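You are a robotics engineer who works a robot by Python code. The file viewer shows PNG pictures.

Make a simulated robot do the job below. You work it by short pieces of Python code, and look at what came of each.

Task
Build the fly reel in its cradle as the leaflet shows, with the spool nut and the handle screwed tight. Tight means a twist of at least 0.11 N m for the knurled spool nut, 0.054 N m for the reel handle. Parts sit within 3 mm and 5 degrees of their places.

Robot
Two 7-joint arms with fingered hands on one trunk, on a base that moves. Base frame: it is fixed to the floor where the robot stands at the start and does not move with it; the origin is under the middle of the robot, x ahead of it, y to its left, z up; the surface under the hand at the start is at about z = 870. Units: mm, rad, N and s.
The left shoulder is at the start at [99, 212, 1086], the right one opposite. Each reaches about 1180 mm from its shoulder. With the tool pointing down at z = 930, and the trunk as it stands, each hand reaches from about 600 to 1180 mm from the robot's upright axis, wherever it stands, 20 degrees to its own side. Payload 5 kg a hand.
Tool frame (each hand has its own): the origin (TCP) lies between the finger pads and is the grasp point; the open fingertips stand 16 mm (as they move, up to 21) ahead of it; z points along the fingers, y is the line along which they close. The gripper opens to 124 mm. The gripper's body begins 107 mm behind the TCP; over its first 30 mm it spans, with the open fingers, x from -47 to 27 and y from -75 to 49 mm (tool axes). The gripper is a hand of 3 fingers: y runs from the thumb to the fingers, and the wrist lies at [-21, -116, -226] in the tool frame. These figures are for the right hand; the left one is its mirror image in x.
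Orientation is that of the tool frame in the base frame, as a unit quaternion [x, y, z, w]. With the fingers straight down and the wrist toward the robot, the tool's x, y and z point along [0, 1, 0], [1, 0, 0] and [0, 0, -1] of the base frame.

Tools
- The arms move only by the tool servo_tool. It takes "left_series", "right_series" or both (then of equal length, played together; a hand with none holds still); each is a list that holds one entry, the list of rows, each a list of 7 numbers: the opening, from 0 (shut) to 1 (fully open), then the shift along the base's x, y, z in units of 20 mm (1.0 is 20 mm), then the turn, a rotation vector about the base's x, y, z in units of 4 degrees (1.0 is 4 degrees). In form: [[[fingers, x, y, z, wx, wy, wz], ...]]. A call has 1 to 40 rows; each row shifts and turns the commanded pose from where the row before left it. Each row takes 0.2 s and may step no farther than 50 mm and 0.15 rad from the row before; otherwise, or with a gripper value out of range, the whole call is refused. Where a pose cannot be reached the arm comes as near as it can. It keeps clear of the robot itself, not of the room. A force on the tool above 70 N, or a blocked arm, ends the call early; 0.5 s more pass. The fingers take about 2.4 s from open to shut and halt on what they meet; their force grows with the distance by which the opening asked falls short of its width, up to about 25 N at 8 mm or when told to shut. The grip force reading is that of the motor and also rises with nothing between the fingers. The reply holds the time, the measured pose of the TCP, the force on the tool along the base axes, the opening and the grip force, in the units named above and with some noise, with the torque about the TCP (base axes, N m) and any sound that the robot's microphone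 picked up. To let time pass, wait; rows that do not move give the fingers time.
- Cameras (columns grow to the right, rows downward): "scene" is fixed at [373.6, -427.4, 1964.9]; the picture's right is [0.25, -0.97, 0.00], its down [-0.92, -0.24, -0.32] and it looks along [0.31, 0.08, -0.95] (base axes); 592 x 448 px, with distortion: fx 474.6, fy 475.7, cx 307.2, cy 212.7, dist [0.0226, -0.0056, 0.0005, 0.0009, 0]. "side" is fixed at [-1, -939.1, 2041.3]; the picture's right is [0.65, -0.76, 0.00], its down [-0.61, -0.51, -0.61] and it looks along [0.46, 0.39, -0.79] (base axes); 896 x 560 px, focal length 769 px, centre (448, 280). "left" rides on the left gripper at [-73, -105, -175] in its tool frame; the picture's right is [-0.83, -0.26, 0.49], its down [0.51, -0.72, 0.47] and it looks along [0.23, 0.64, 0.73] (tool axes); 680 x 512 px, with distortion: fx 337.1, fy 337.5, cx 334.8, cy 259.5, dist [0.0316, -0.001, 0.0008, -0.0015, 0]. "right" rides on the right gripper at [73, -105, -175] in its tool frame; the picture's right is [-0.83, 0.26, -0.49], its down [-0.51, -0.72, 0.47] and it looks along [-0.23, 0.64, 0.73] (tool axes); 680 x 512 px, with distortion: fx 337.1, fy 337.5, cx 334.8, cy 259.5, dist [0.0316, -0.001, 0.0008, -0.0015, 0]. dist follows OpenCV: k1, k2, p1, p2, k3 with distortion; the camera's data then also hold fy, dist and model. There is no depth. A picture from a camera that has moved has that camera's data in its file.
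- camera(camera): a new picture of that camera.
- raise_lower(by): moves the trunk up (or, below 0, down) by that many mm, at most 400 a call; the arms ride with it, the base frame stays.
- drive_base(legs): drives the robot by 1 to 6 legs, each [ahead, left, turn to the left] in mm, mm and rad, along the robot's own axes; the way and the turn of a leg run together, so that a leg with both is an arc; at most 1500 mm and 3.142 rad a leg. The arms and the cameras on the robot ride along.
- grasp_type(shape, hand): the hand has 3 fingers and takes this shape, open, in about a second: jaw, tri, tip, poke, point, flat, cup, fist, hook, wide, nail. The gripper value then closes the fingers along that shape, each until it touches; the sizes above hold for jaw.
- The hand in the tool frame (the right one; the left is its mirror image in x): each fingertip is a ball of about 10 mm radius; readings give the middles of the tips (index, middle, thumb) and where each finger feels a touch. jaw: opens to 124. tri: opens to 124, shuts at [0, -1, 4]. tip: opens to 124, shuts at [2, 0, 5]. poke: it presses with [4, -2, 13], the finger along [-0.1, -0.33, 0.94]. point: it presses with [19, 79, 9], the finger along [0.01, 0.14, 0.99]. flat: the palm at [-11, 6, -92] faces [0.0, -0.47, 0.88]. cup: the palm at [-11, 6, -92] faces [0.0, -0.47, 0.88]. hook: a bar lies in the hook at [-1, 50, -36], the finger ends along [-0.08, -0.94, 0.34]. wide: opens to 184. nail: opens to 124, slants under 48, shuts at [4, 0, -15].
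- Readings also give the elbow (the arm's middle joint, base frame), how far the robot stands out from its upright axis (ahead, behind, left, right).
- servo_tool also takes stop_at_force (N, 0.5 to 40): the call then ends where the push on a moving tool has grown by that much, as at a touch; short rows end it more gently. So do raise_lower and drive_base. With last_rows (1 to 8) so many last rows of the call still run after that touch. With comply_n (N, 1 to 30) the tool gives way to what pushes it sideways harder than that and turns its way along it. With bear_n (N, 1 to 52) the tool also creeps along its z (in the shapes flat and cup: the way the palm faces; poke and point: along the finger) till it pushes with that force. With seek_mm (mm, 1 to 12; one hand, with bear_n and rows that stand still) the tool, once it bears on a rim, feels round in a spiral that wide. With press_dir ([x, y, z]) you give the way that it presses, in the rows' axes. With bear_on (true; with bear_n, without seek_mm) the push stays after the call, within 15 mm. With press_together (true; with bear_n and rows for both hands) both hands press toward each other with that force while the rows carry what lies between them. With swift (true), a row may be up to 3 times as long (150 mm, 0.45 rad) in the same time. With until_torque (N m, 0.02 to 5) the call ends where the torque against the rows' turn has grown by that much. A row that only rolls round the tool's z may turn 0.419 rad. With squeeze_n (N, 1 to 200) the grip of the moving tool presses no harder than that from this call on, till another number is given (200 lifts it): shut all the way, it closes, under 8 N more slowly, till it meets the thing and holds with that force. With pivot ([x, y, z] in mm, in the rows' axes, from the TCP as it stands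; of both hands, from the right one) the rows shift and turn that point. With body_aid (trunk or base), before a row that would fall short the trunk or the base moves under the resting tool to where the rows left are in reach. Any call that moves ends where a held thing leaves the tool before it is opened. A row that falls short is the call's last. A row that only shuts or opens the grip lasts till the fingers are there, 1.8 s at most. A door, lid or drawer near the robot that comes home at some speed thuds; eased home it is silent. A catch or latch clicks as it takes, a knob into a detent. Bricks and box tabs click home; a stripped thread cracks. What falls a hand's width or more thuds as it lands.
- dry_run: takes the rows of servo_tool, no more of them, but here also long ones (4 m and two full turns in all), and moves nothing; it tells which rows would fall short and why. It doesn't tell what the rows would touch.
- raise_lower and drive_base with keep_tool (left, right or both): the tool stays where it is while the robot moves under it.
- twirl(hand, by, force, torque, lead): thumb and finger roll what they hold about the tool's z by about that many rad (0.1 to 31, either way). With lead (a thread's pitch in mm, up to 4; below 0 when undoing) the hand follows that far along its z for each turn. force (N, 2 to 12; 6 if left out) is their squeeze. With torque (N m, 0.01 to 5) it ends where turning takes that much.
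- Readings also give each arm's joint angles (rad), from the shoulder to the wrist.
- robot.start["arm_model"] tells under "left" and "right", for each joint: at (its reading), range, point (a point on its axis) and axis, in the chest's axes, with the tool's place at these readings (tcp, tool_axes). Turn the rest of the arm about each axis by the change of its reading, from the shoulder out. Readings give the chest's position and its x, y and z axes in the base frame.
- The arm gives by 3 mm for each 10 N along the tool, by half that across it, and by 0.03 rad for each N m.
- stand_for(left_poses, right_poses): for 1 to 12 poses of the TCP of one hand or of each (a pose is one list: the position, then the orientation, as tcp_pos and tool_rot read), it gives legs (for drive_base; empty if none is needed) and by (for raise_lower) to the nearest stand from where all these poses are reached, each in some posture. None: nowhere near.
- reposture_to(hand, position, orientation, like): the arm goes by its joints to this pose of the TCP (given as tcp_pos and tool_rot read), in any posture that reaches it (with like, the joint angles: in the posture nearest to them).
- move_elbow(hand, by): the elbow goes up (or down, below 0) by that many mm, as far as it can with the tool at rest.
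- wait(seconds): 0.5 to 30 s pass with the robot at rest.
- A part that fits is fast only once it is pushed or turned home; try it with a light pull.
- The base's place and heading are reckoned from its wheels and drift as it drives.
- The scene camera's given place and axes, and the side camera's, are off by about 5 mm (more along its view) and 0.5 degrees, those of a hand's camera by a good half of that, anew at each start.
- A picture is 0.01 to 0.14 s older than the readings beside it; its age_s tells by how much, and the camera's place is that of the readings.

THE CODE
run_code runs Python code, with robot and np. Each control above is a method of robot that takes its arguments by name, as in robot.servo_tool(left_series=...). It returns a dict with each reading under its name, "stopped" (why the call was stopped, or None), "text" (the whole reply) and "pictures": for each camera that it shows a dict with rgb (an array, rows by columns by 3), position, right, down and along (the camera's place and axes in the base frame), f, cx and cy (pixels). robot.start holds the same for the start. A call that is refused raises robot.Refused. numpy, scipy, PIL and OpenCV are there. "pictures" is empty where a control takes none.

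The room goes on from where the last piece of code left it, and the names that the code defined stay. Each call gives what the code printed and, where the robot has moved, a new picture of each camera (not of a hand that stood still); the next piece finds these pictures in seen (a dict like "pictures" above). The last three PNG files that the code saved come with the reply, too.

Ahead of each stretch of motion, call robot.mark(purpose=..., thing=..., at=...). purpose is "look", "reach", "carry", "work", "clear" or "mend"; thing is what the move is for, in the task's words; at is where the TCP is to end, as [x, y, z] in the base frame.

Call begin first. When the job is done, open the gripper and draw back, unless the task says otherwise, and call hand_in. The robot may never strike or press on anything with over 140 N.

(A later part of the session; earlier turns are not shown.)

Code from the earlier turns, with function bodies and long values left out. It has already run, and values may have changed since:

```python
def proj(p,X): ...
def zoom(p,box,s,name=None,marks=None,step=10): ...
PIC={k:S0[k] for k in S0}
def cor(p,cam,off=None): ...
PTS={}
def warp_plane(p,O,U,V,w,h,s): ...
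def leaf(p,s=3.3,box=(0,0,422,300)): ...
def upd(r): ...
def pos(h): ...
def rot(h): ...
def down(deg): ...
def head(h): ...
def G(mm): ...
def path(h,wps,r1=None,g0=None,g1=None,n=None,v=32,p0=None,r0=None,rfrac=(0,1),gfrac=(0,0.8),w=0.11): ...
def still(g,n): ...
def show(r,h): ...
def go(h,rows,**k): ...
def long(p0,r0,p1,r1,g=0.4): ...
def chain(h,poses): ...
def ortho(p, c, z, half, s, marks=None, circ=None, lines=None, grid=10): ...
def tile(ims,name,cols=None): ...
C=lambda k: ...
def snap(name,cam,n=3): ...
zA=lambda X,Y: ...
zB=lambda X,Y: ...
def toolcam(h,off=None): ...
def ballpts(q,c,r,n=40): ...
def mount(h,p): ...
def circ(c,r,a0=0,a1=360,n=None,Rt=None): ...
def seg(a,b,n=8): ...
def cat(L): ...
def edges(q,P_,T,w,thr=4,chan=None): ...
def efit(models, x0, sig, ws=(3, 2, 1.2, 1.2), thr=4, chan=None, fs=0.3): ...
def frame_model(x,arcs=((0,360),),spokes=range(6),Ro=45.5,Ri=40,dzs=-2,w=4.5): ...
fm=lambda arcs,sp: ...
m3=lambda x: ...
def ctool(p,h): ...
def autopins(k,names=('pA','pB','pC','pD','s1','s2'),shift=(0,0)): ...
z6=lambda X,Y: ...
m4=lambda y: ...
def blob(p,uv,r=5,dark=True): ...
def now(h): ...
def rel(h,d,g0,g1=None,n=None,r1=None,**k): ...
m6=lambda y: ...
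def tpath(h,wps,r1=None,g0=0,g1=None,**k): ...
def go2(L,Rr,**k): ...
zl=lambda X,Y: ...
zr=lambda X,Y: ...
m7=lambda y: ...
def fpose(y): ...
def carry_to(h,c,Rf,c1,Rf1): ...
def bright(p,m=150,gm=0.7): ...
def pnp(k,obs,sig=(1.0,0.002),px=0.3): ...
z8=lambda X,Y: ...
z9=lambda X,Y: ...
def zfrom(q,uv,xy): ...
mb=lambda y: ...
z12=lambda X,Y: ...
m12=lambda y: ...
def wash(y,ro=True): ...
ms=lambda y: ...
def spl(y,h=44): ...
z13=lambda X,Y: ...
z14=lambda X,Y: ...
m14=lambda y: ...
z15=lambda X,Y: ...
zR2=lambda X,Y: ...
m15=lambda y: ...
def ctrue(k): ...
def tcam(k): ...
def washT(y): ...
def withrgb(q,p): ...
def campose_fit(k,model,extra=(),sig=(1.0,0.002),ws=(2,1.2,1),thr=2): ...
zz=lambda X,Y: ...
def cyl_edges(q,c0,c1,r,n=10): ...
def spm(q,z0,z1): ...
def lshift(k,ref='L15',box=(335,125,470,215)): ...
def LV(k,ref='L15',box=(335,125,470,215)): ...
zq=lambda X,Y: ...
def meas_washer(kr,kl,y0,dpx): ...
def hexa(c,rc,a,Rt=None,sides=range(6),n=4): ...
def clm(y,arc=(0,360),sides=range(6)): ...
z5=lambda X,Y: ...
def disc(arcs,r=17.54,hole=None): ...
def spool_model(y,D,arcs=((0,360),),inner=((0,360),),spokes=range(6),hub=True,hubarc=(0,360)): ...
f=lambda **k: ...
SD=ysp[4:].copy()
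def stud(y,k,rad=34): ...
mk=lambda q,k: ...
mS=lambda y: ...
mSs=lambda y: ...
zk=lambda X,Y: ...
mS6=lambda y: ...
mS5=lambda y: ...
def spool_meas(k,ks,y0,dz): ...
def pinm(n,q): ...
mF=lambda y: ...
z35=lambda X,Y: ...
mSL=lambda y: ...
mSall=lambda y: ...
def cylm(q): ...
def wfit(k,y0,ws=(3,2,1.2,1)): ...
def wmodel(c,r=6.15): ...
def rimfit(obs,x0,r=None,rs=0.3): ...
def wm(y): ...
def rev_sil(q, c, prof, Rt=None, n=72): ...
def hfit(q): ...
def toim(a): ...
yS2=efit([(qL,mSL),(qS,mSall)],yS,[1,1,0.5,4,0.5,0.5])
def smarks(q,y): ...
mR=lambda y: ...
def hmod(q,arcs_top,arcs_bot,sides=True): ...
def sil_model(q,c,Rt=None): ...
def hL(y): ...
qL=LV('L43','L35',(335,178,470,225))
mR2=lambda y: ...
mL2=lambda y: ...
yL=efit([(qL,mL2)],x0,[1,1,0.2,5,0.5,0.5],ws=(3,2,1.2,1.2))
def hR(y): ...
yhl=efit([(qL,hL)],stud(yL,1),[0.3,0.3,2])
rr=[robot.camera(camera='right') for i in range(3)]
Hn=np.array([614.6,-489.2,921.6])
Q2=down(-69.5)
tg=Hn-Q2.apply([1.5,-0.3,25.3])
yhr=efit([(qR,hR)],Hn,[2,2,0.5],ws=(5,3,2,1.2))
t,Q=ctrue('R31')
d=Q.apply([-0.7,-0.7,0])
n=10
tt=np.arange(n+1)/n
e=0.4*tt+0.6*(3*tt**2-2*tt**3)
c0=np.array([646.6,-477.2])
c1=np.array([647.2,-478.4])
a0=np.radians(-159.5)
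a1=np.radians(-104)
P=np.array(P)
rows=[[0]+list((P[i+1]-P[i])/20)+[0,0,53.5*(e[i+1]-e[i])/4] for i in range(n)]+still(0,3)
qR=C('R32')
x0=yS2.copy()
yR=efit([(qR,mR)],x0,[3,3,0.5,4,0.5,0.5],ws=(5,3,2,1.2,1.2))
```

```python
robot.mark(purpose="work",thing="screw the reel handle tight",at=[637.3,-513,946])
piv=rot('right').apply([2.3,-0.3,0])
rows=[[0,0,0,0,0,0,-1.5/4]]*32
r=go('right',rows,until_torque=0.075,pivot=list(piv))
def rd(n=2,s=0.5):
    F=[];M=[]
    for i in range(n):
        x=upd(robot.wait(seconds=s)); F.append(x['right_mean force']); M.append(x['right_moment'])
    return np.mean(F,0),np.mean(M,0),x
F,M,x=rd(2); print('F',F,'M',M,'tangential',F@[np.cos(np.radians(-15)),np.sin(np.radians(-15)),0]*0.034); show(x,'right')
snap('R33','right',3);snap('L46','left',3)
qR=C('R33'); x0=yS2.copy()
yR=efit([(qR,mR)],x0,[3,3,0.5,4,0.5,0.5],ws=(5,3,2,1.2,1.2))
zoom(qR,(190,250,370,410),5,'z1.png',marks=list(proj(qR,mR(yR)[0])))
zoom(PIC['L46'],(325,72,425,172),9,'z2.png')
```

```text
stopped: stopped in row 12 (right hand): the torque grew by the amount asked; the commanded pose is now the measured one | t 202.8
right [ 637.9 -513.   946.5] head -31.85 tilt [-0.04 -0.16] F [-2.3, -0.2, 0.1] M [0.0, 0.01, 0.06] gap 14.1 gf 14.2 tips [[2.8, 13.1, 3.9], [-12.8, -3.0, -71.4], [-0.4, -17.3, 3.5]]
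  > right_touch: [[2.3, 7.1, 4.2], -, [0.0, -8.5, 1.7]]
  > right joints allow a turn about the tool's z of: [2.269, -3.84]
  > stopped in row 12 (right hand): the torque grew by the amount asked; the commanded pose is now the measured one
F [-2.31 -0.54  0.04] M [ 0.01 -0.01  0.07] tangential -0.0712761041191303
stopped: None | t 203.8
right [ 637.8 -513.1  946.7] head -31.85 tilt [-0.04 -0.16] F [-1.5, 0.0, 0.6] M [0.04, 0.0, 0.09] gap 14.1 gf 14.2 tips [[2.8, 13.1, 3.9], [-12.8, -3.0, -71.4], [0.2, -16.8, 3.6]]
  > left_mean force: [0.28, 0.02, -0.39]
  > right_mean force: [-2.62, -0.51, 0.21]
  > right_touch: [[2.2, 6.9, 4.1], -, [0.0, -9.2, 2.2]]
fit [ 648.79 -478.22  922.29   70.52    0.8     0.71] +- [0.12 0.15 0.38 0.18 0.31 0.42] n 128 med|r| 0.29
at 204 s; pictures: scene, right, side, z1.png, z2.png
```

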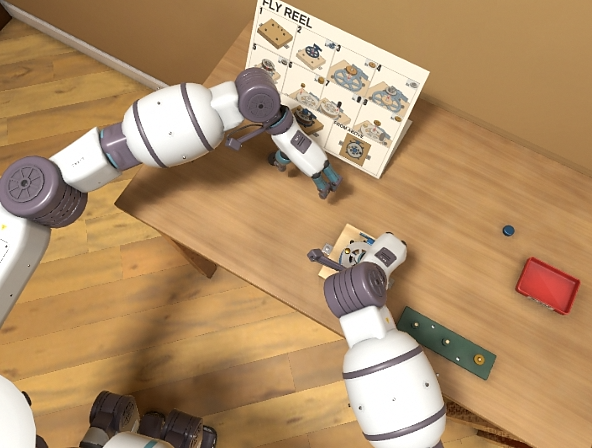

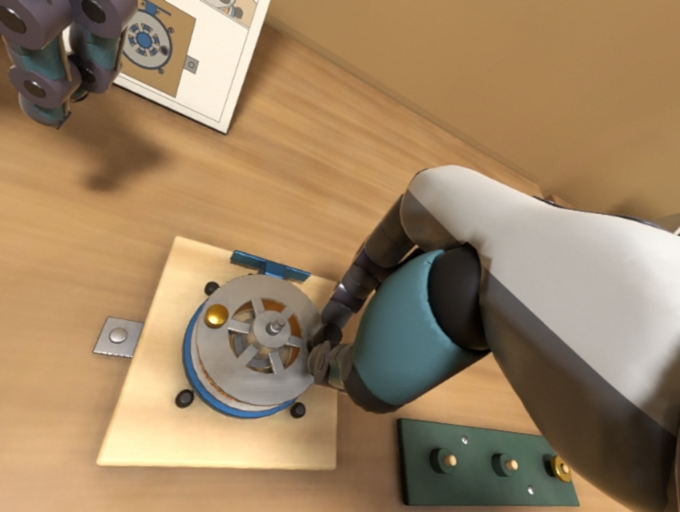

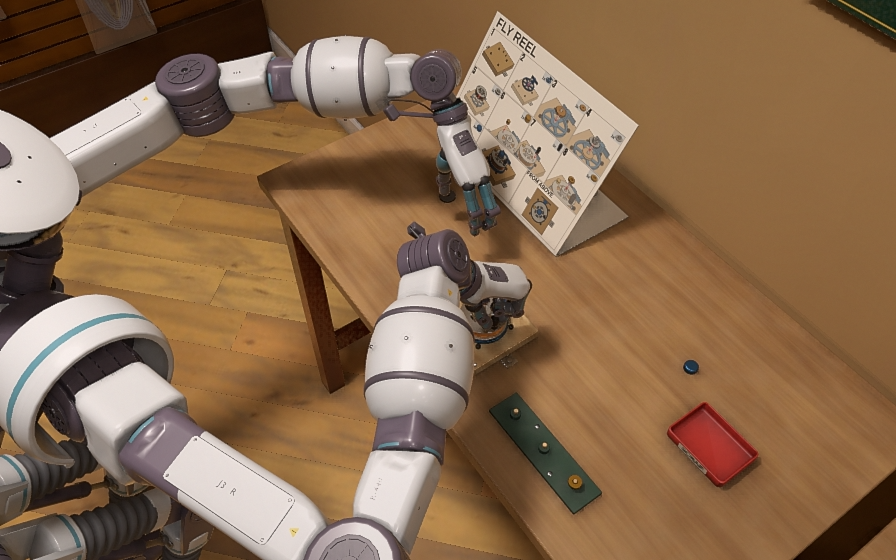

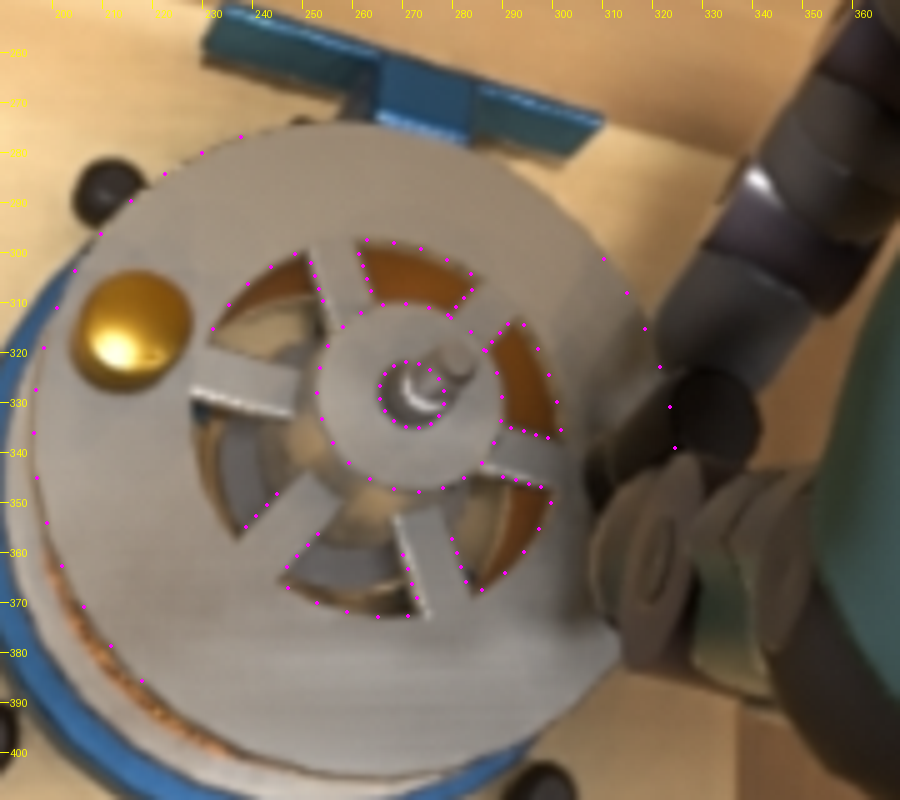

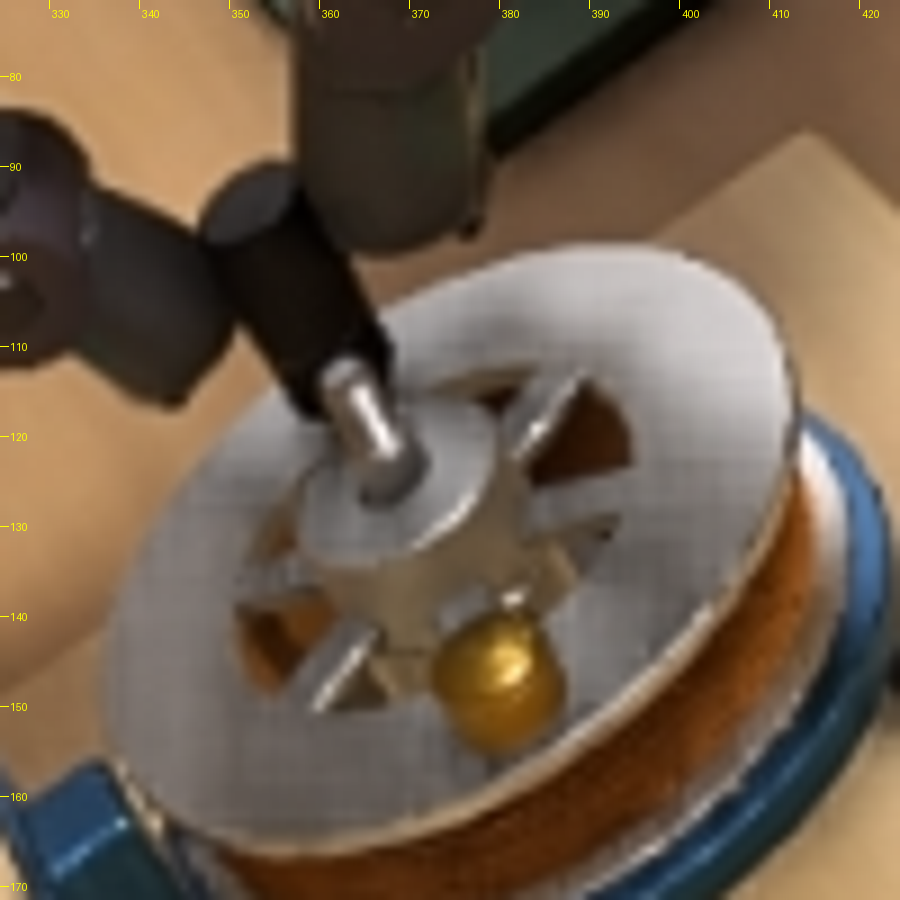

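```python
d=np.array([0.956,-0.29,0])*2.6
r=go('right',[[0]+list(d/4/20)+[0,0,0]]*4+still(0,5))
F,M,x=rd(2); tv=np.array([np.cos(np.radians(-15)),np.sin(np.radians(-15)),0]); print('F',F,'M',M,'tangential',F@tv*0.034); show(x,'right')
snap('R34','right',3);snap('L47','left',3)
qR=C('R34'); x0=yS2.copy()
yR=efit([(qR,mR)],x0,[3,3,0.5,4,0.5,0.5],ws=(5,3,2,1.2,1.2))
zoom(qR,(190,250,370,410),5,'z1.png',marks=list(proj(qR,mR(yR)[0])))
```

```text
stopped: None | t 205.7
right [ 639.2 -514.5  947.8] head -31.85 tilt [-0.04 -0.16] F [-1.9, 0.1, -0.1] M [0.04, 0.04, 0.06] gap 14.8 gf 13.8 tips [[2.8, 13.1, 3.9], [-12.8, -3.0, -71.4], [0.2, -16.8, 3.6]]
  > left_mean force: [-0.09, 0.21, 0.08]
  > right_mean force: [-2.77, -0.06, 0.0]
  > right_touch: [[3.3, 6.8, 3.3], -, [0.7, -8.4, 2.4]]
  > right joints allow a turn about the tool's z of: [2.269, -3.84]
F [-2.69  0.07 -0.03] M [0.   0.01 0.11] tangential -0.08875135877160562
stopped: None | t 206.7
right [ 639.2 -514.5  947.8] head -31.85 tilt [-0.04 -0.16] F [-2.6, 0.3, 0.1] M [-0.02, 0.01, 0.1] gap 14.8 gf 14.3 tips [[2.8, 13.1, 3.9], [-12.8, -3.0, -71.4], [0.2, -16.8, 3.6]]
  > left_mean force: [0.03, -0.39, -0.15]
  > right_mean force: [-2.47, 0.07, 0.15]
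  > right_touch: [[2.6, 7.3, 4.4], -, [0.8, -8.9, 3.2]]
fit [ 648.01 -478.14  922.28   73.29    0.13    1.57] +- [0.14 0.18 0.41 0.22 0.32 0.44] n 127 med|r| 0.29
at 207 s; pictures: scene, side, z1.png
```

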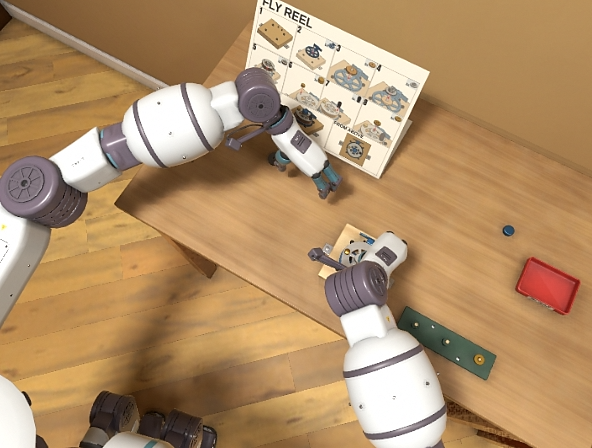

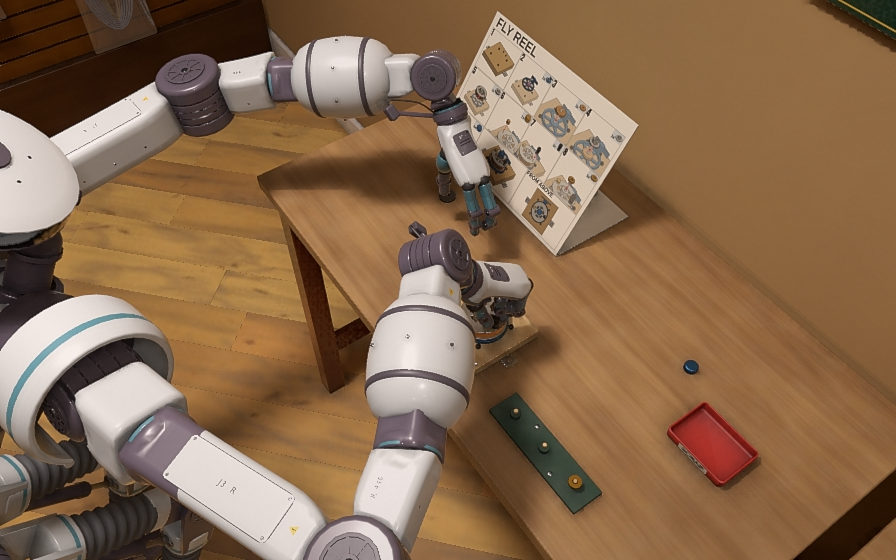

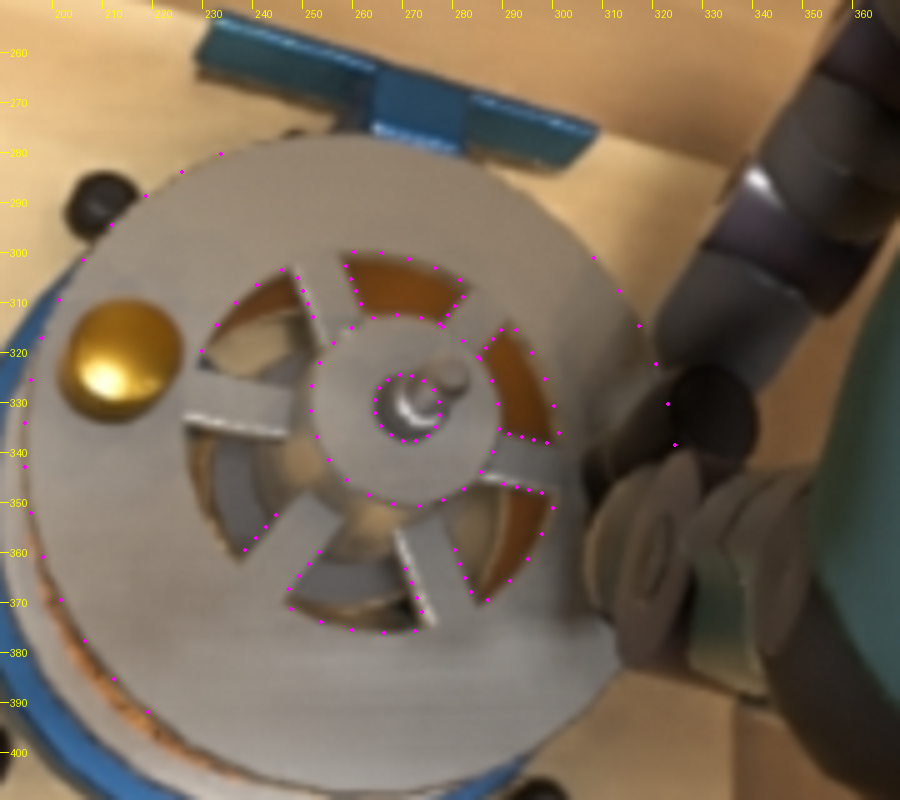

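```python
N0=np.array([503.85,-776.43,892])
L_=[]
for k in PIC:
    if k[0] in 'LR' and k[1:].isdigit():
        q=C(k); u=proj(q,N0)[0]; d=np.linalg.norm(q['position']-N0)
        if 15<u[0]<665 and 15<u[1]<497 and (N0-q['position'])@q['along']>0.3*d: L_.append((round(d),k,u.round()))
L_.sort(key=lambda x:x[0]); print(L_[:16])
ims=[]
for d,k,u in L_[:12]:
    ims.append(zoom(PIC[k],(u[0]-32,u[1]-32,u[0]+32,u[1]+32),5))
tile(ims,'z1.png',4)
```

```text
[(226, 'R3', array([413., 345.])), (228, 'R4', array([410., 341.])), (243, 'R2', array([389., 354.])), (252, 'R5', array([379., 357.])), (294, 'R1', array([336., 380.])), (319, 'R13', array([481., 319.])), (327, 'R12', array([464., 325.])), (383, 'L14', array([506.,  30.])), (388, 'L13', array([507.,  40.])), (434, 'L32', array([510.,  47.])), (440, 'L31', array([504.,  61.])), (453, 'R34', array([563., 470.])), (454, 'R33', array([562., 468.])), (476, 'R16', array([601., 384.])), (479, 'R10', array([589., 357.])), (490, 'R9', array([564., 364.]))]
at 207 s; pictures: z1.png
```

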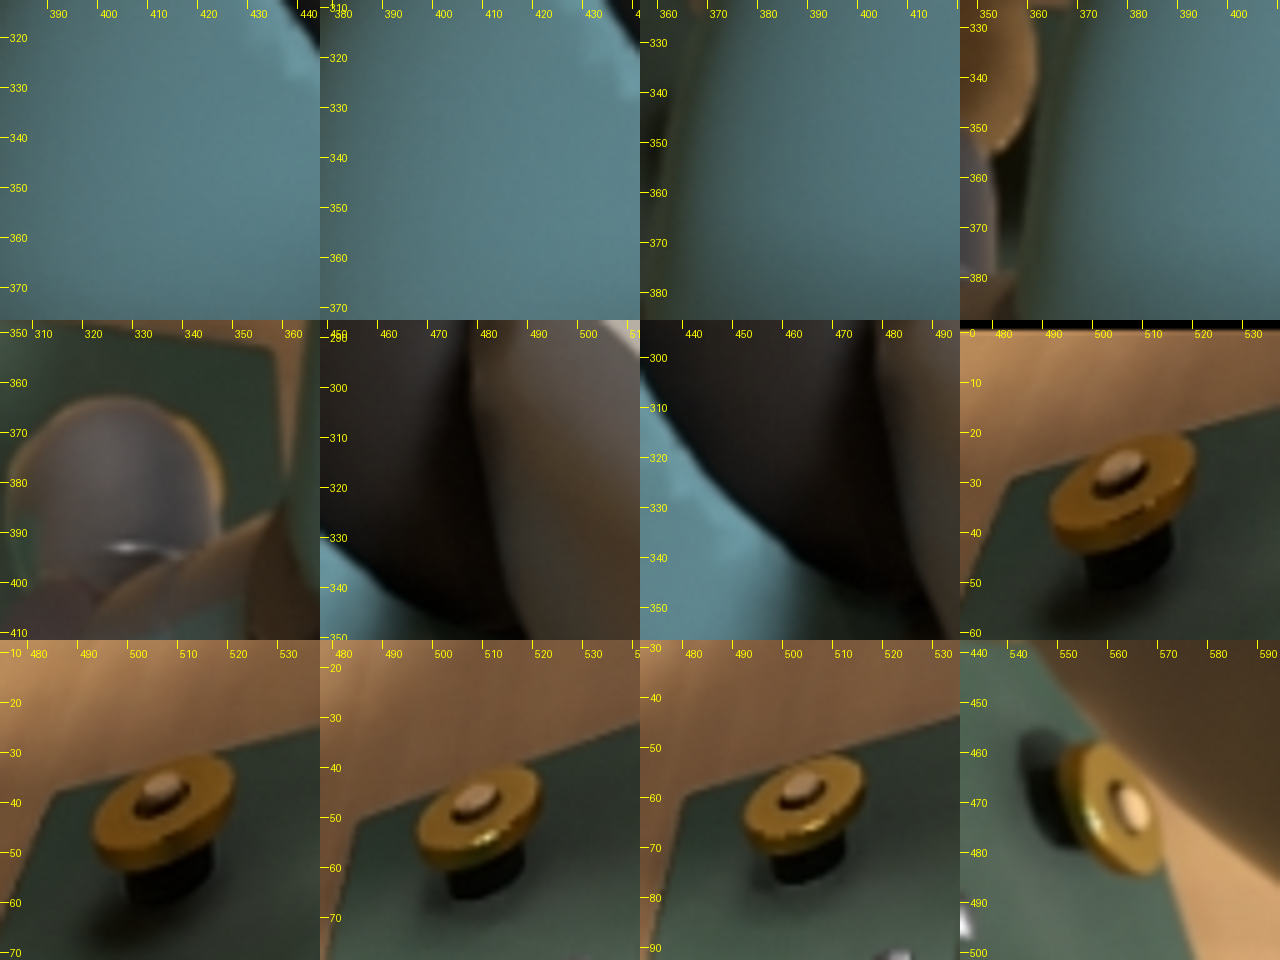

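```python
qs=[C('L14'),C('L13'),C('L32'),C('L31'),withrgb(C('side'),PIC['S12']),withrgb(C('scene'),PIC['C9'])]
yN=efit([cylm(q) for q in qs],[503.85,-776.4,894,12.5,888],[1,1,2,1,2])
ims=[]
for q in qs:
    u=proj(q,yN[:3])[0]
    ims.append(zoom(q,(u[0]-22,u[1]-22,u[0]+22,u[1]+22),9,marks=list(proj(q,np.vstack([circ(yN[:3],yN[3],n=24)[0],circ([yN[0],yN[1],yN[4]],yN[3],n=24)[0],circ(PTS['nutpeg'],3,n=10)[0]])))))
tile(ims,'z1.png',3)
```

```text
fit [ 504.4  -776.17  893.28   10.34  888.19] +- [0.08 0.2  0.19 0.13 0.19] n 138 med|r| 0.31
at 207 s; pictures: z1.png
```

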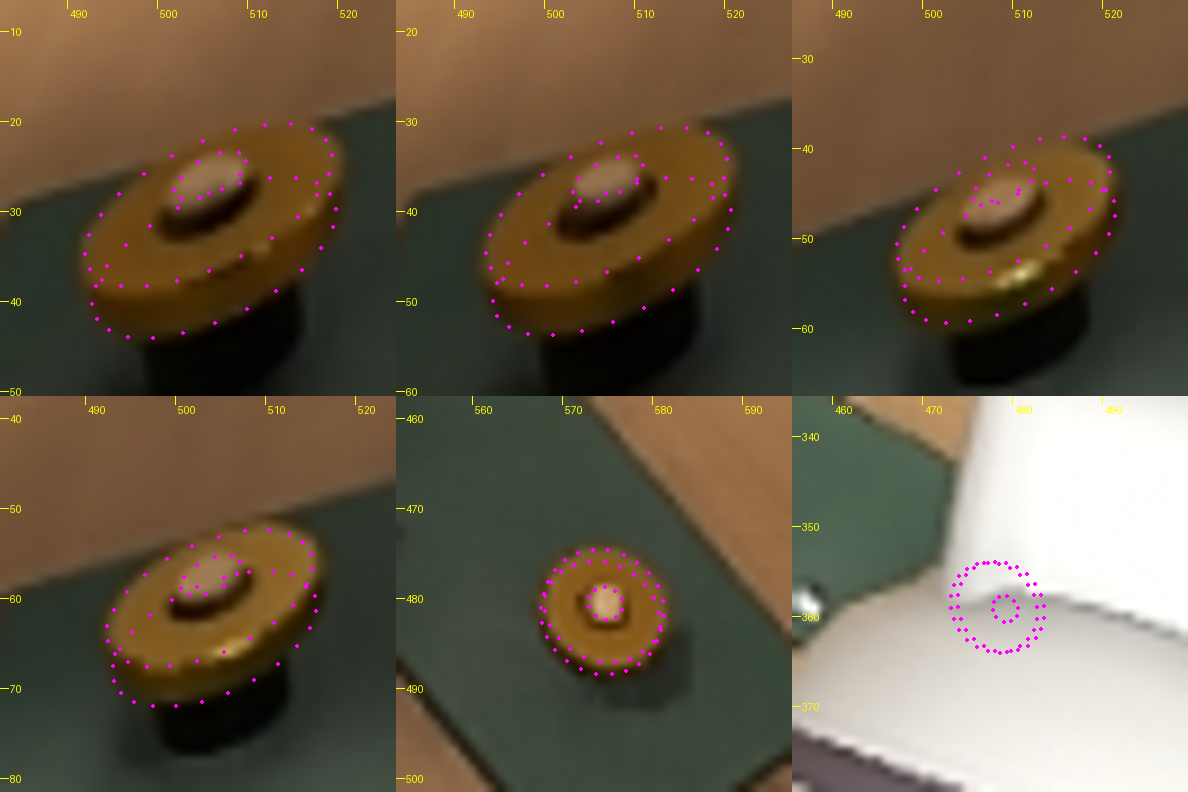

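```python
robot.mark(purpose="clear",thing="reel handle",at=[639.5,-515,970])
rows=[[0,0,0,0,0,0,2.5/4],[G(16),0,0,0,0,0,0],[G(22),0,0,0,0,0,0],[G(26),0,0,5/20,0,0,0],[G(28),0,0,10/20,0,0,0],[G(28),0,0,10/20,0,0,0]]
go('right',rows)
NUT=np.array([504.3,-776.3,890.7]); Qn=down(-15)
hov=NUT-Qn.apply([1.2,-0.3,3.6])+[0,0,16]
robot.mark(purpose="reach",thing="spool nut",at=list(hov))
rows=tpath('right',[[625,-550,980],[525,-735,955],hov+[0,0,14],hov],Qn,G(28),G(34),n=14)
go('right',rows)
snap('R35','right',3);snap('L48','left',3);snap('S13','side',3)
qR=C('R35')
y=efit([cylm(qR)],[504.3,-776.3,893.2,10.5,888.2],[3,3,0.3,0.3,0.3],ws=(5,3,2,1.2))
t,Q=ctrue('R35'); print(t,'nut in tool',Q.inv().apply([y[0],y[1],890.7]-t))
u=proj(qR,y[:3])[0]
zoom(qR,(u[0]-50,u[1]-50,u[0]+50,u[1]+50),9,'z1.png',marks=list(proj(qR,cylm(qR)[1](y)[0])))
zoom(PIC['L48'],(300,70,460,210),6,'z2.png')
```

```text
stopped: None | t 208.8
right [ 639.5 -512.8  973. ] head -29.49 tilt [-0.1  -0.06] F [0.2, 0.0, 0.0] M [0.01, -0.04, 0.02] gap 24.1 gf 0.0 tips [[1.2, 24.2, 5.6], [-13.0, -5.6, -58.4], [0.3, -25.3, 4.6]]
  > right joints allow a turn about the tool's z of: [2.269, -3.84]
stopped: None | t 212.1
right [ 504.  -778.8  909.5] head -14.95 tilt [0.09 0.07] F [0.6, -0.8, 0.9] M [0.02, -0.02, 0.02] gap 28.2 gf 0.1 tips [[1.3, 26.8, 5.7], [-12.9, -3.7, -56.6], [0.4, -27.9, 3.4]]
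  > right joints allow a turn about the tool's z of: [1.571, -2.967]
fit [ 503.84 -777.58  893.2    10.57  888.21] +- [0.14 0.15 0.28 0.12 0.29] n 24 med|r| 0.18
[ 502.75 -777.77  910.48] nut in tool [ 0.41  1.05 19.78]
at 212 s; pictures: scene, right, side, z1.png, z2.png
```

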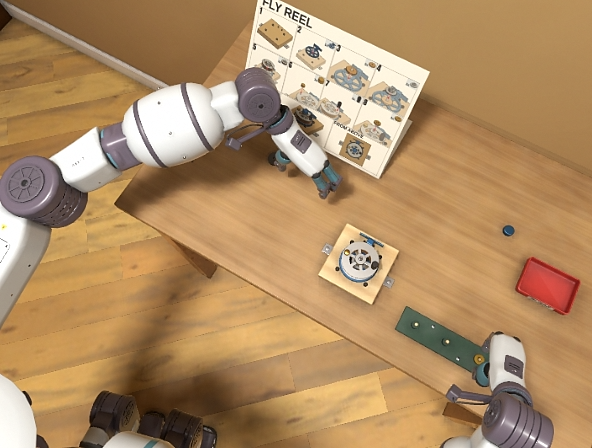

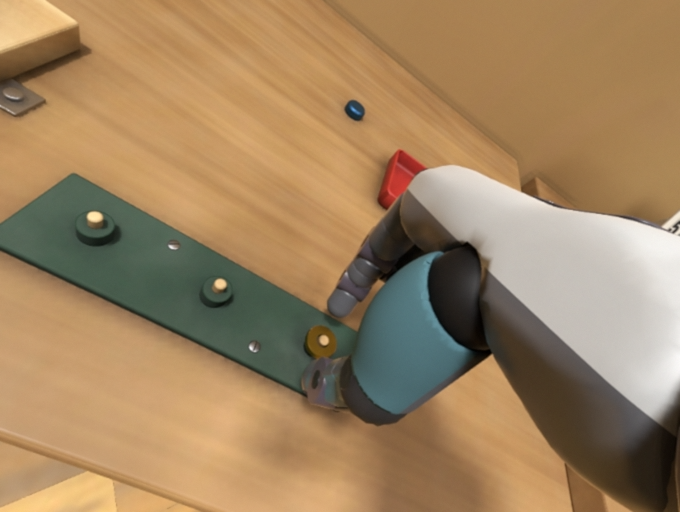

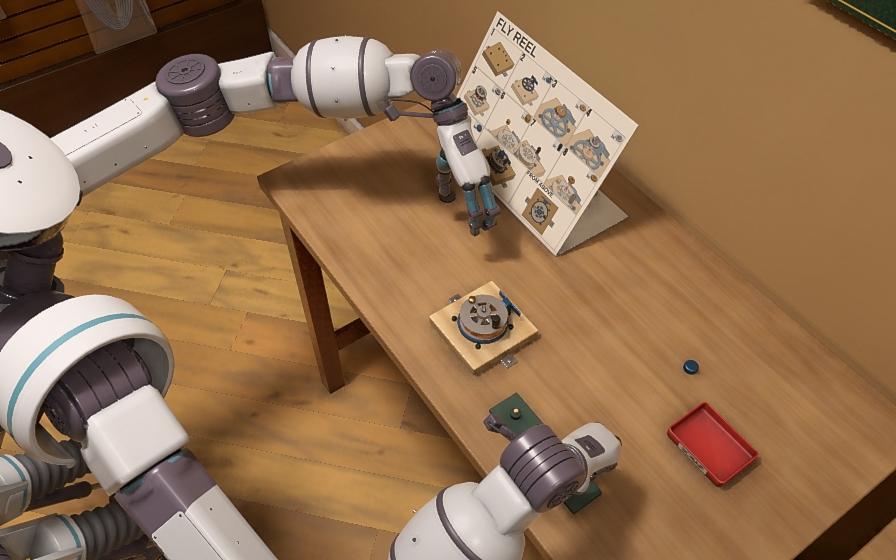

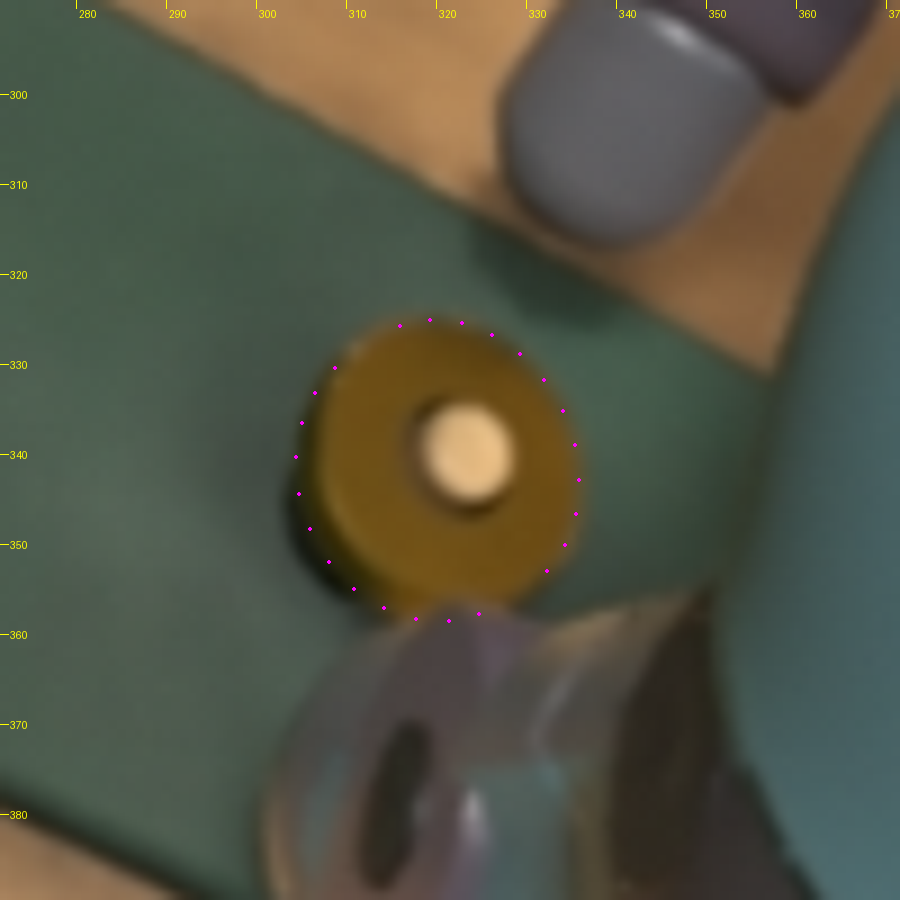

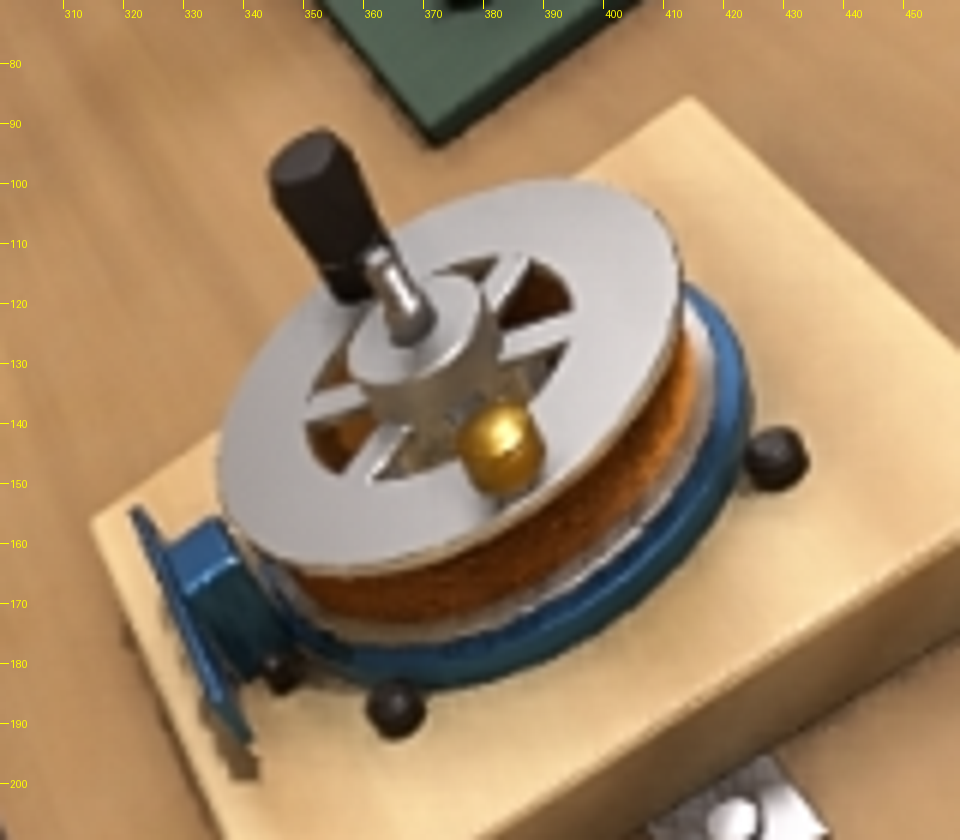

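```python
for n in ('scr1','scr2','peg2','nutpeg','gBL','tabR','cBR','cap'): print(n,proj(C('R35'),PTS[n]).round(1))
ims=[]
for n in ('scr1','scr2','peg2','nutpeg','gBL','tabR','cBR','cap'):
    u=proj(C('R35'),PTS[n])[0]; ims.append(zoom(PIC['R35'],(u[0]-14,u[1]-14,u[0]+14,u[1]+14),10,marks=[u],step=5))
tile(ims,'z1.png',4)
qL=LV('L48','L35',(335,178,470,225)); qS=withrgb(C('side'),PIC['S13'])
yS3=efit([(qL,mSL),(qS,mSall)],yS2,[1,1,0.5,4,0.5,0.5])
```

```text
scr1 [[171.5 244.3]]
scr2 [[252.2 345.3]]
peg2 [[218.1 282.4]]
nutpeg [[322.3 338.9]]
gBL [[ 70.2 171.3]]
tabR [[10.9 93.7]]
cBR [[76.7 22.4]]
cap [[353.3 109.8]]
fit [ 648.32 -479.29  921.81   76.27   -0.3     0.14] +- [0.06 0.08 0.07 0.27 0.14 0.16] n 295 med|r| 0.19
at 212 s; pictures: z1.png
```

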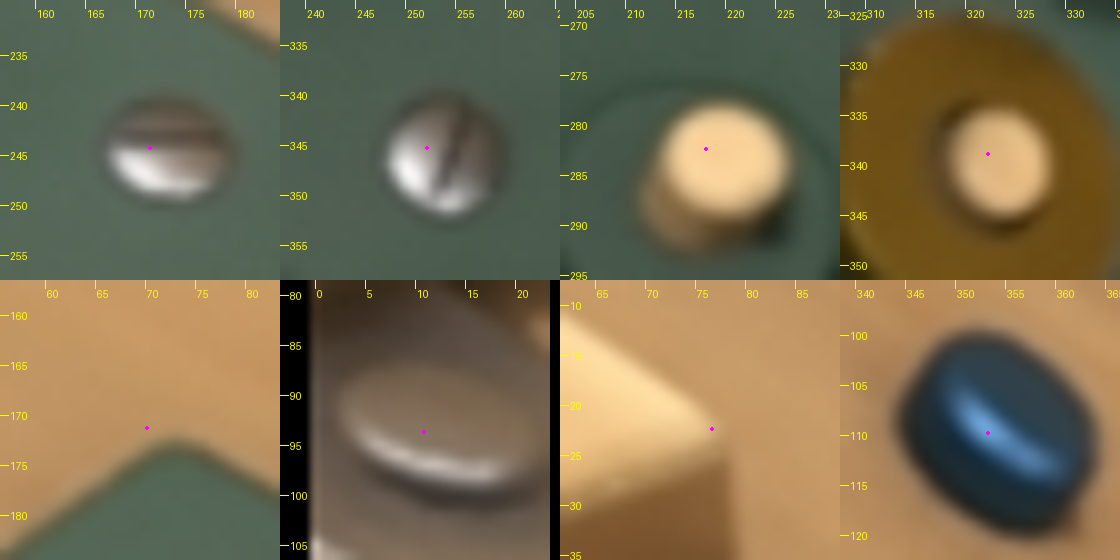

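```python
pnp('R35',[('scr1',(173.4,244.4)),('scr2',(254.2,345.9)),('peg2',(220.0,283.3)),('nutpeg',(323.7,339.8)),('gBL',(73.0,172.3)),('tabR',(12.5,92.5)),('cBR',(78.3,23.3)),('cap',(354.2,109.8))])
qR=C('R35')
y=efit([cylm(qR)],[504.3,-776.3,893.2,10.5,888.2],[3,3,0.3,0.3,0.3],ws=(5,3,2,1.2))
t,Q=ctrue('R35'); nt=Q.inv().apply([y[0],y[1],890.7]-t); print(t,'nut in tool',nt)
d=Q.apply(nt-[1.2,-0.4,3.6]); print(d)
robot.mark(purpose="reach",thing="spool nut",at=list(t+d))
rows=path('right',[d],None,G(34),G(28),n=4,p0=[0,0,0])+still(G(28),1)
go('right',rows)
snap('R36','right',3)
def nR(q):
    def fn(y):
        a=sil_model(q,y[:3])
        return cat([circ([y[0],y[1],y[2]],y[3],a+120,a+260,n=12),circ([y[0],y[1],y[4]],y[3],a-80,a+0,n=8)])
    return (q,fn)
for n in ('scr1','scr2','peg2','nutpeg'): print(n,proj(C('R36'),PTS[n]).round(1))
ims=[]
for n in ('scr1','scr2','peg2','nutpeg','gBL','tabR','cBR','cap'):
    u=proj(C('R36'),PTS[n])[0]; ims.append(zoom(PIC['R36'],(u[0]-14,u[1]-14,u[0]+14,u[1]+14),10,marks=[u],step=5))
tile(ims,'z1.png',4)
zoom(PIC['R36'],(280,290,380,390),9,'z2.png',marks=list(proj(tcam('R36'),np.vstack([circ([1.2,-0.4,1.1],10.5,n=30)[0],circ([1.2,-0.4,6.1],10.5,n=30)[0]]))))
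```

```text
R35 dp [-1.19 -0.62 -0.1 ] [-0.05  0.02 -0.03] res [-0.   0.5 -0.2 -0.   0.  -0.2  0.3 -0.2 -0.8 -0.3  0.4  1.8  0.1 -0.5  0.1  0.2]
fit [ 503.98 -776.32  893.19   10.55  888.21] +- [0.14 0.15 0.28 0.12 0.29] n 24 med|r| 0.18
[ 503.01 -776.61  910.24] nut in tool [ 0.5   0.92 19.54]
[  1.06  -0.98 -15.95]
stopped: None | t 213.5
right [ 505.5 -778.6  894.3] head -14.95 tilt [0.09 0.07] F [-0.6, 0.7, 4.3] M [0.02, 0.09, -0.01] gap 28.3 gf 0.0 tips [[2.7, 22.8, 4.7], [-12.9, -3.7, -56.6], [-0.3, -24.9, 4.1]]
  > right_touch: [-, -, [4.5, -29.4, 16.9]]
  > right joints allow a turn about the tool's z of: [1.571, -2.967]
scr1 [[174.2 235.9]]
scr2 [[259. 342.]]
peg2 [[223.5 275.5]]
nutpeg [[332.3 335.6]]
at 213 s; pictures: scene, right, side, z1.png, z2.png
```

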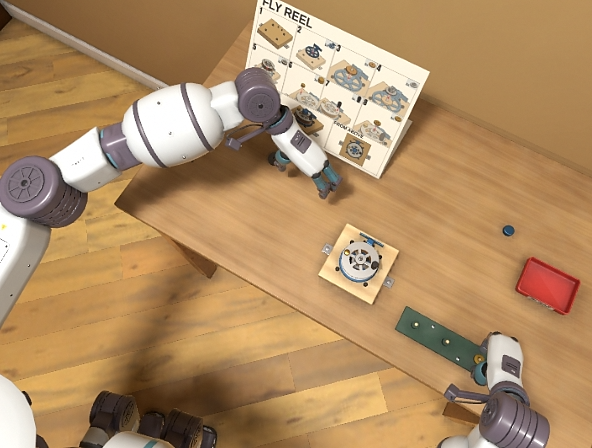

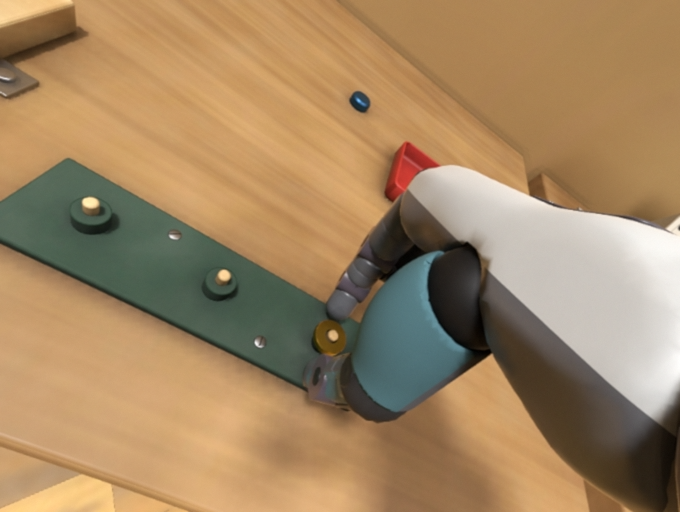

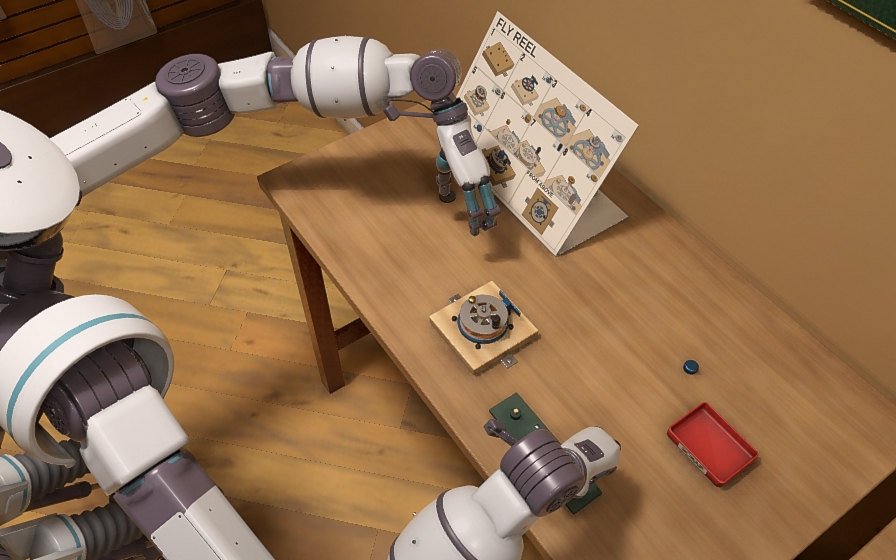

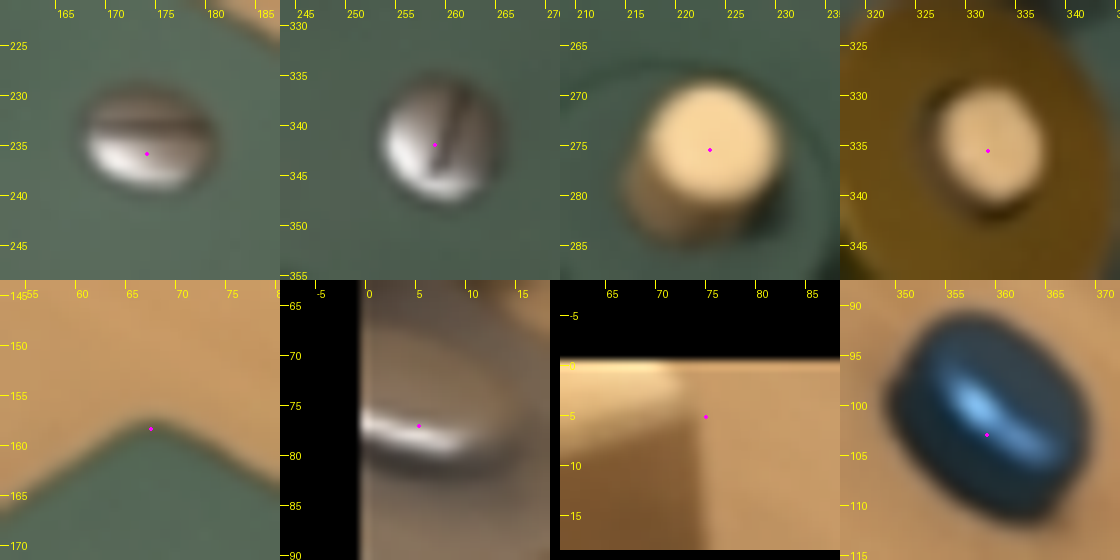

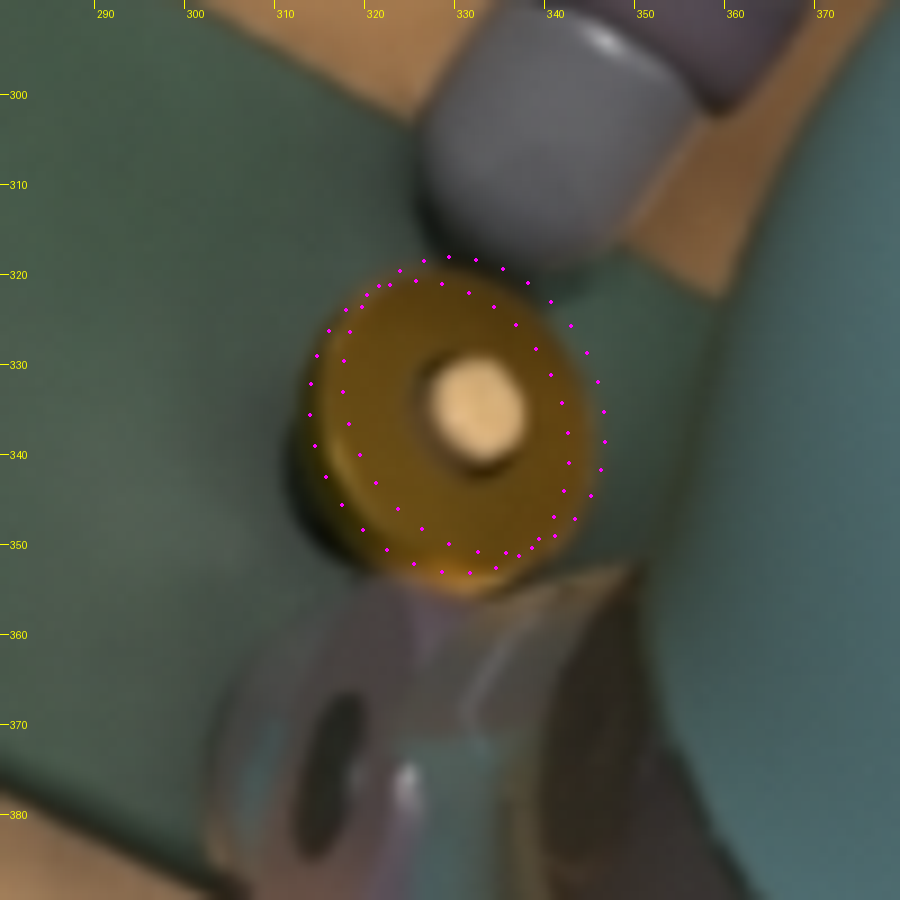

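```python
d=Q.apply([0.1,-0.8,-1.4])
r=go('right',[[G(26)]+list(d/20)+[0,0,0]]+still(0,3),squeeze_n=9)
snap('R37','right',3)
zoom(PIC['R37'],(280,290,380,390),9,'z2.png',marks=list(proj(tcam('R37'),np.vstack([circ([1.2,-0.4,1.7],10.5,n=30)[0],circ([1.2,-0.4,6.7],10.5,n=30)[0]]))))
```

```text
stopped: None | t 215.1
right [ 504.8 -778.2  893.8] head -14.95 tilt [0.09 0.07] F [-2.0, 0.8, 1.1] M [0.0, -0.02, 0.03] gap 20.8 gf 4.5 tips [[2.0, 19.1, 4.8], [-12.0, -3.9, -68.3], [0.0, -19.4, 3.0]]
  > left_mean force: [0.12, -0.37, -0.2]
  > right_mean force: [-1.43, 0.41, 0.2]
  > right_touch: [[1.4, 12.0, 6.2], -, [1.7, -10.0, 2.6]]
  > right joints allow a turn about the tool's z of: [1.571, -2.967]
at 215 s; pictures: scene, right, side, z2.png
```

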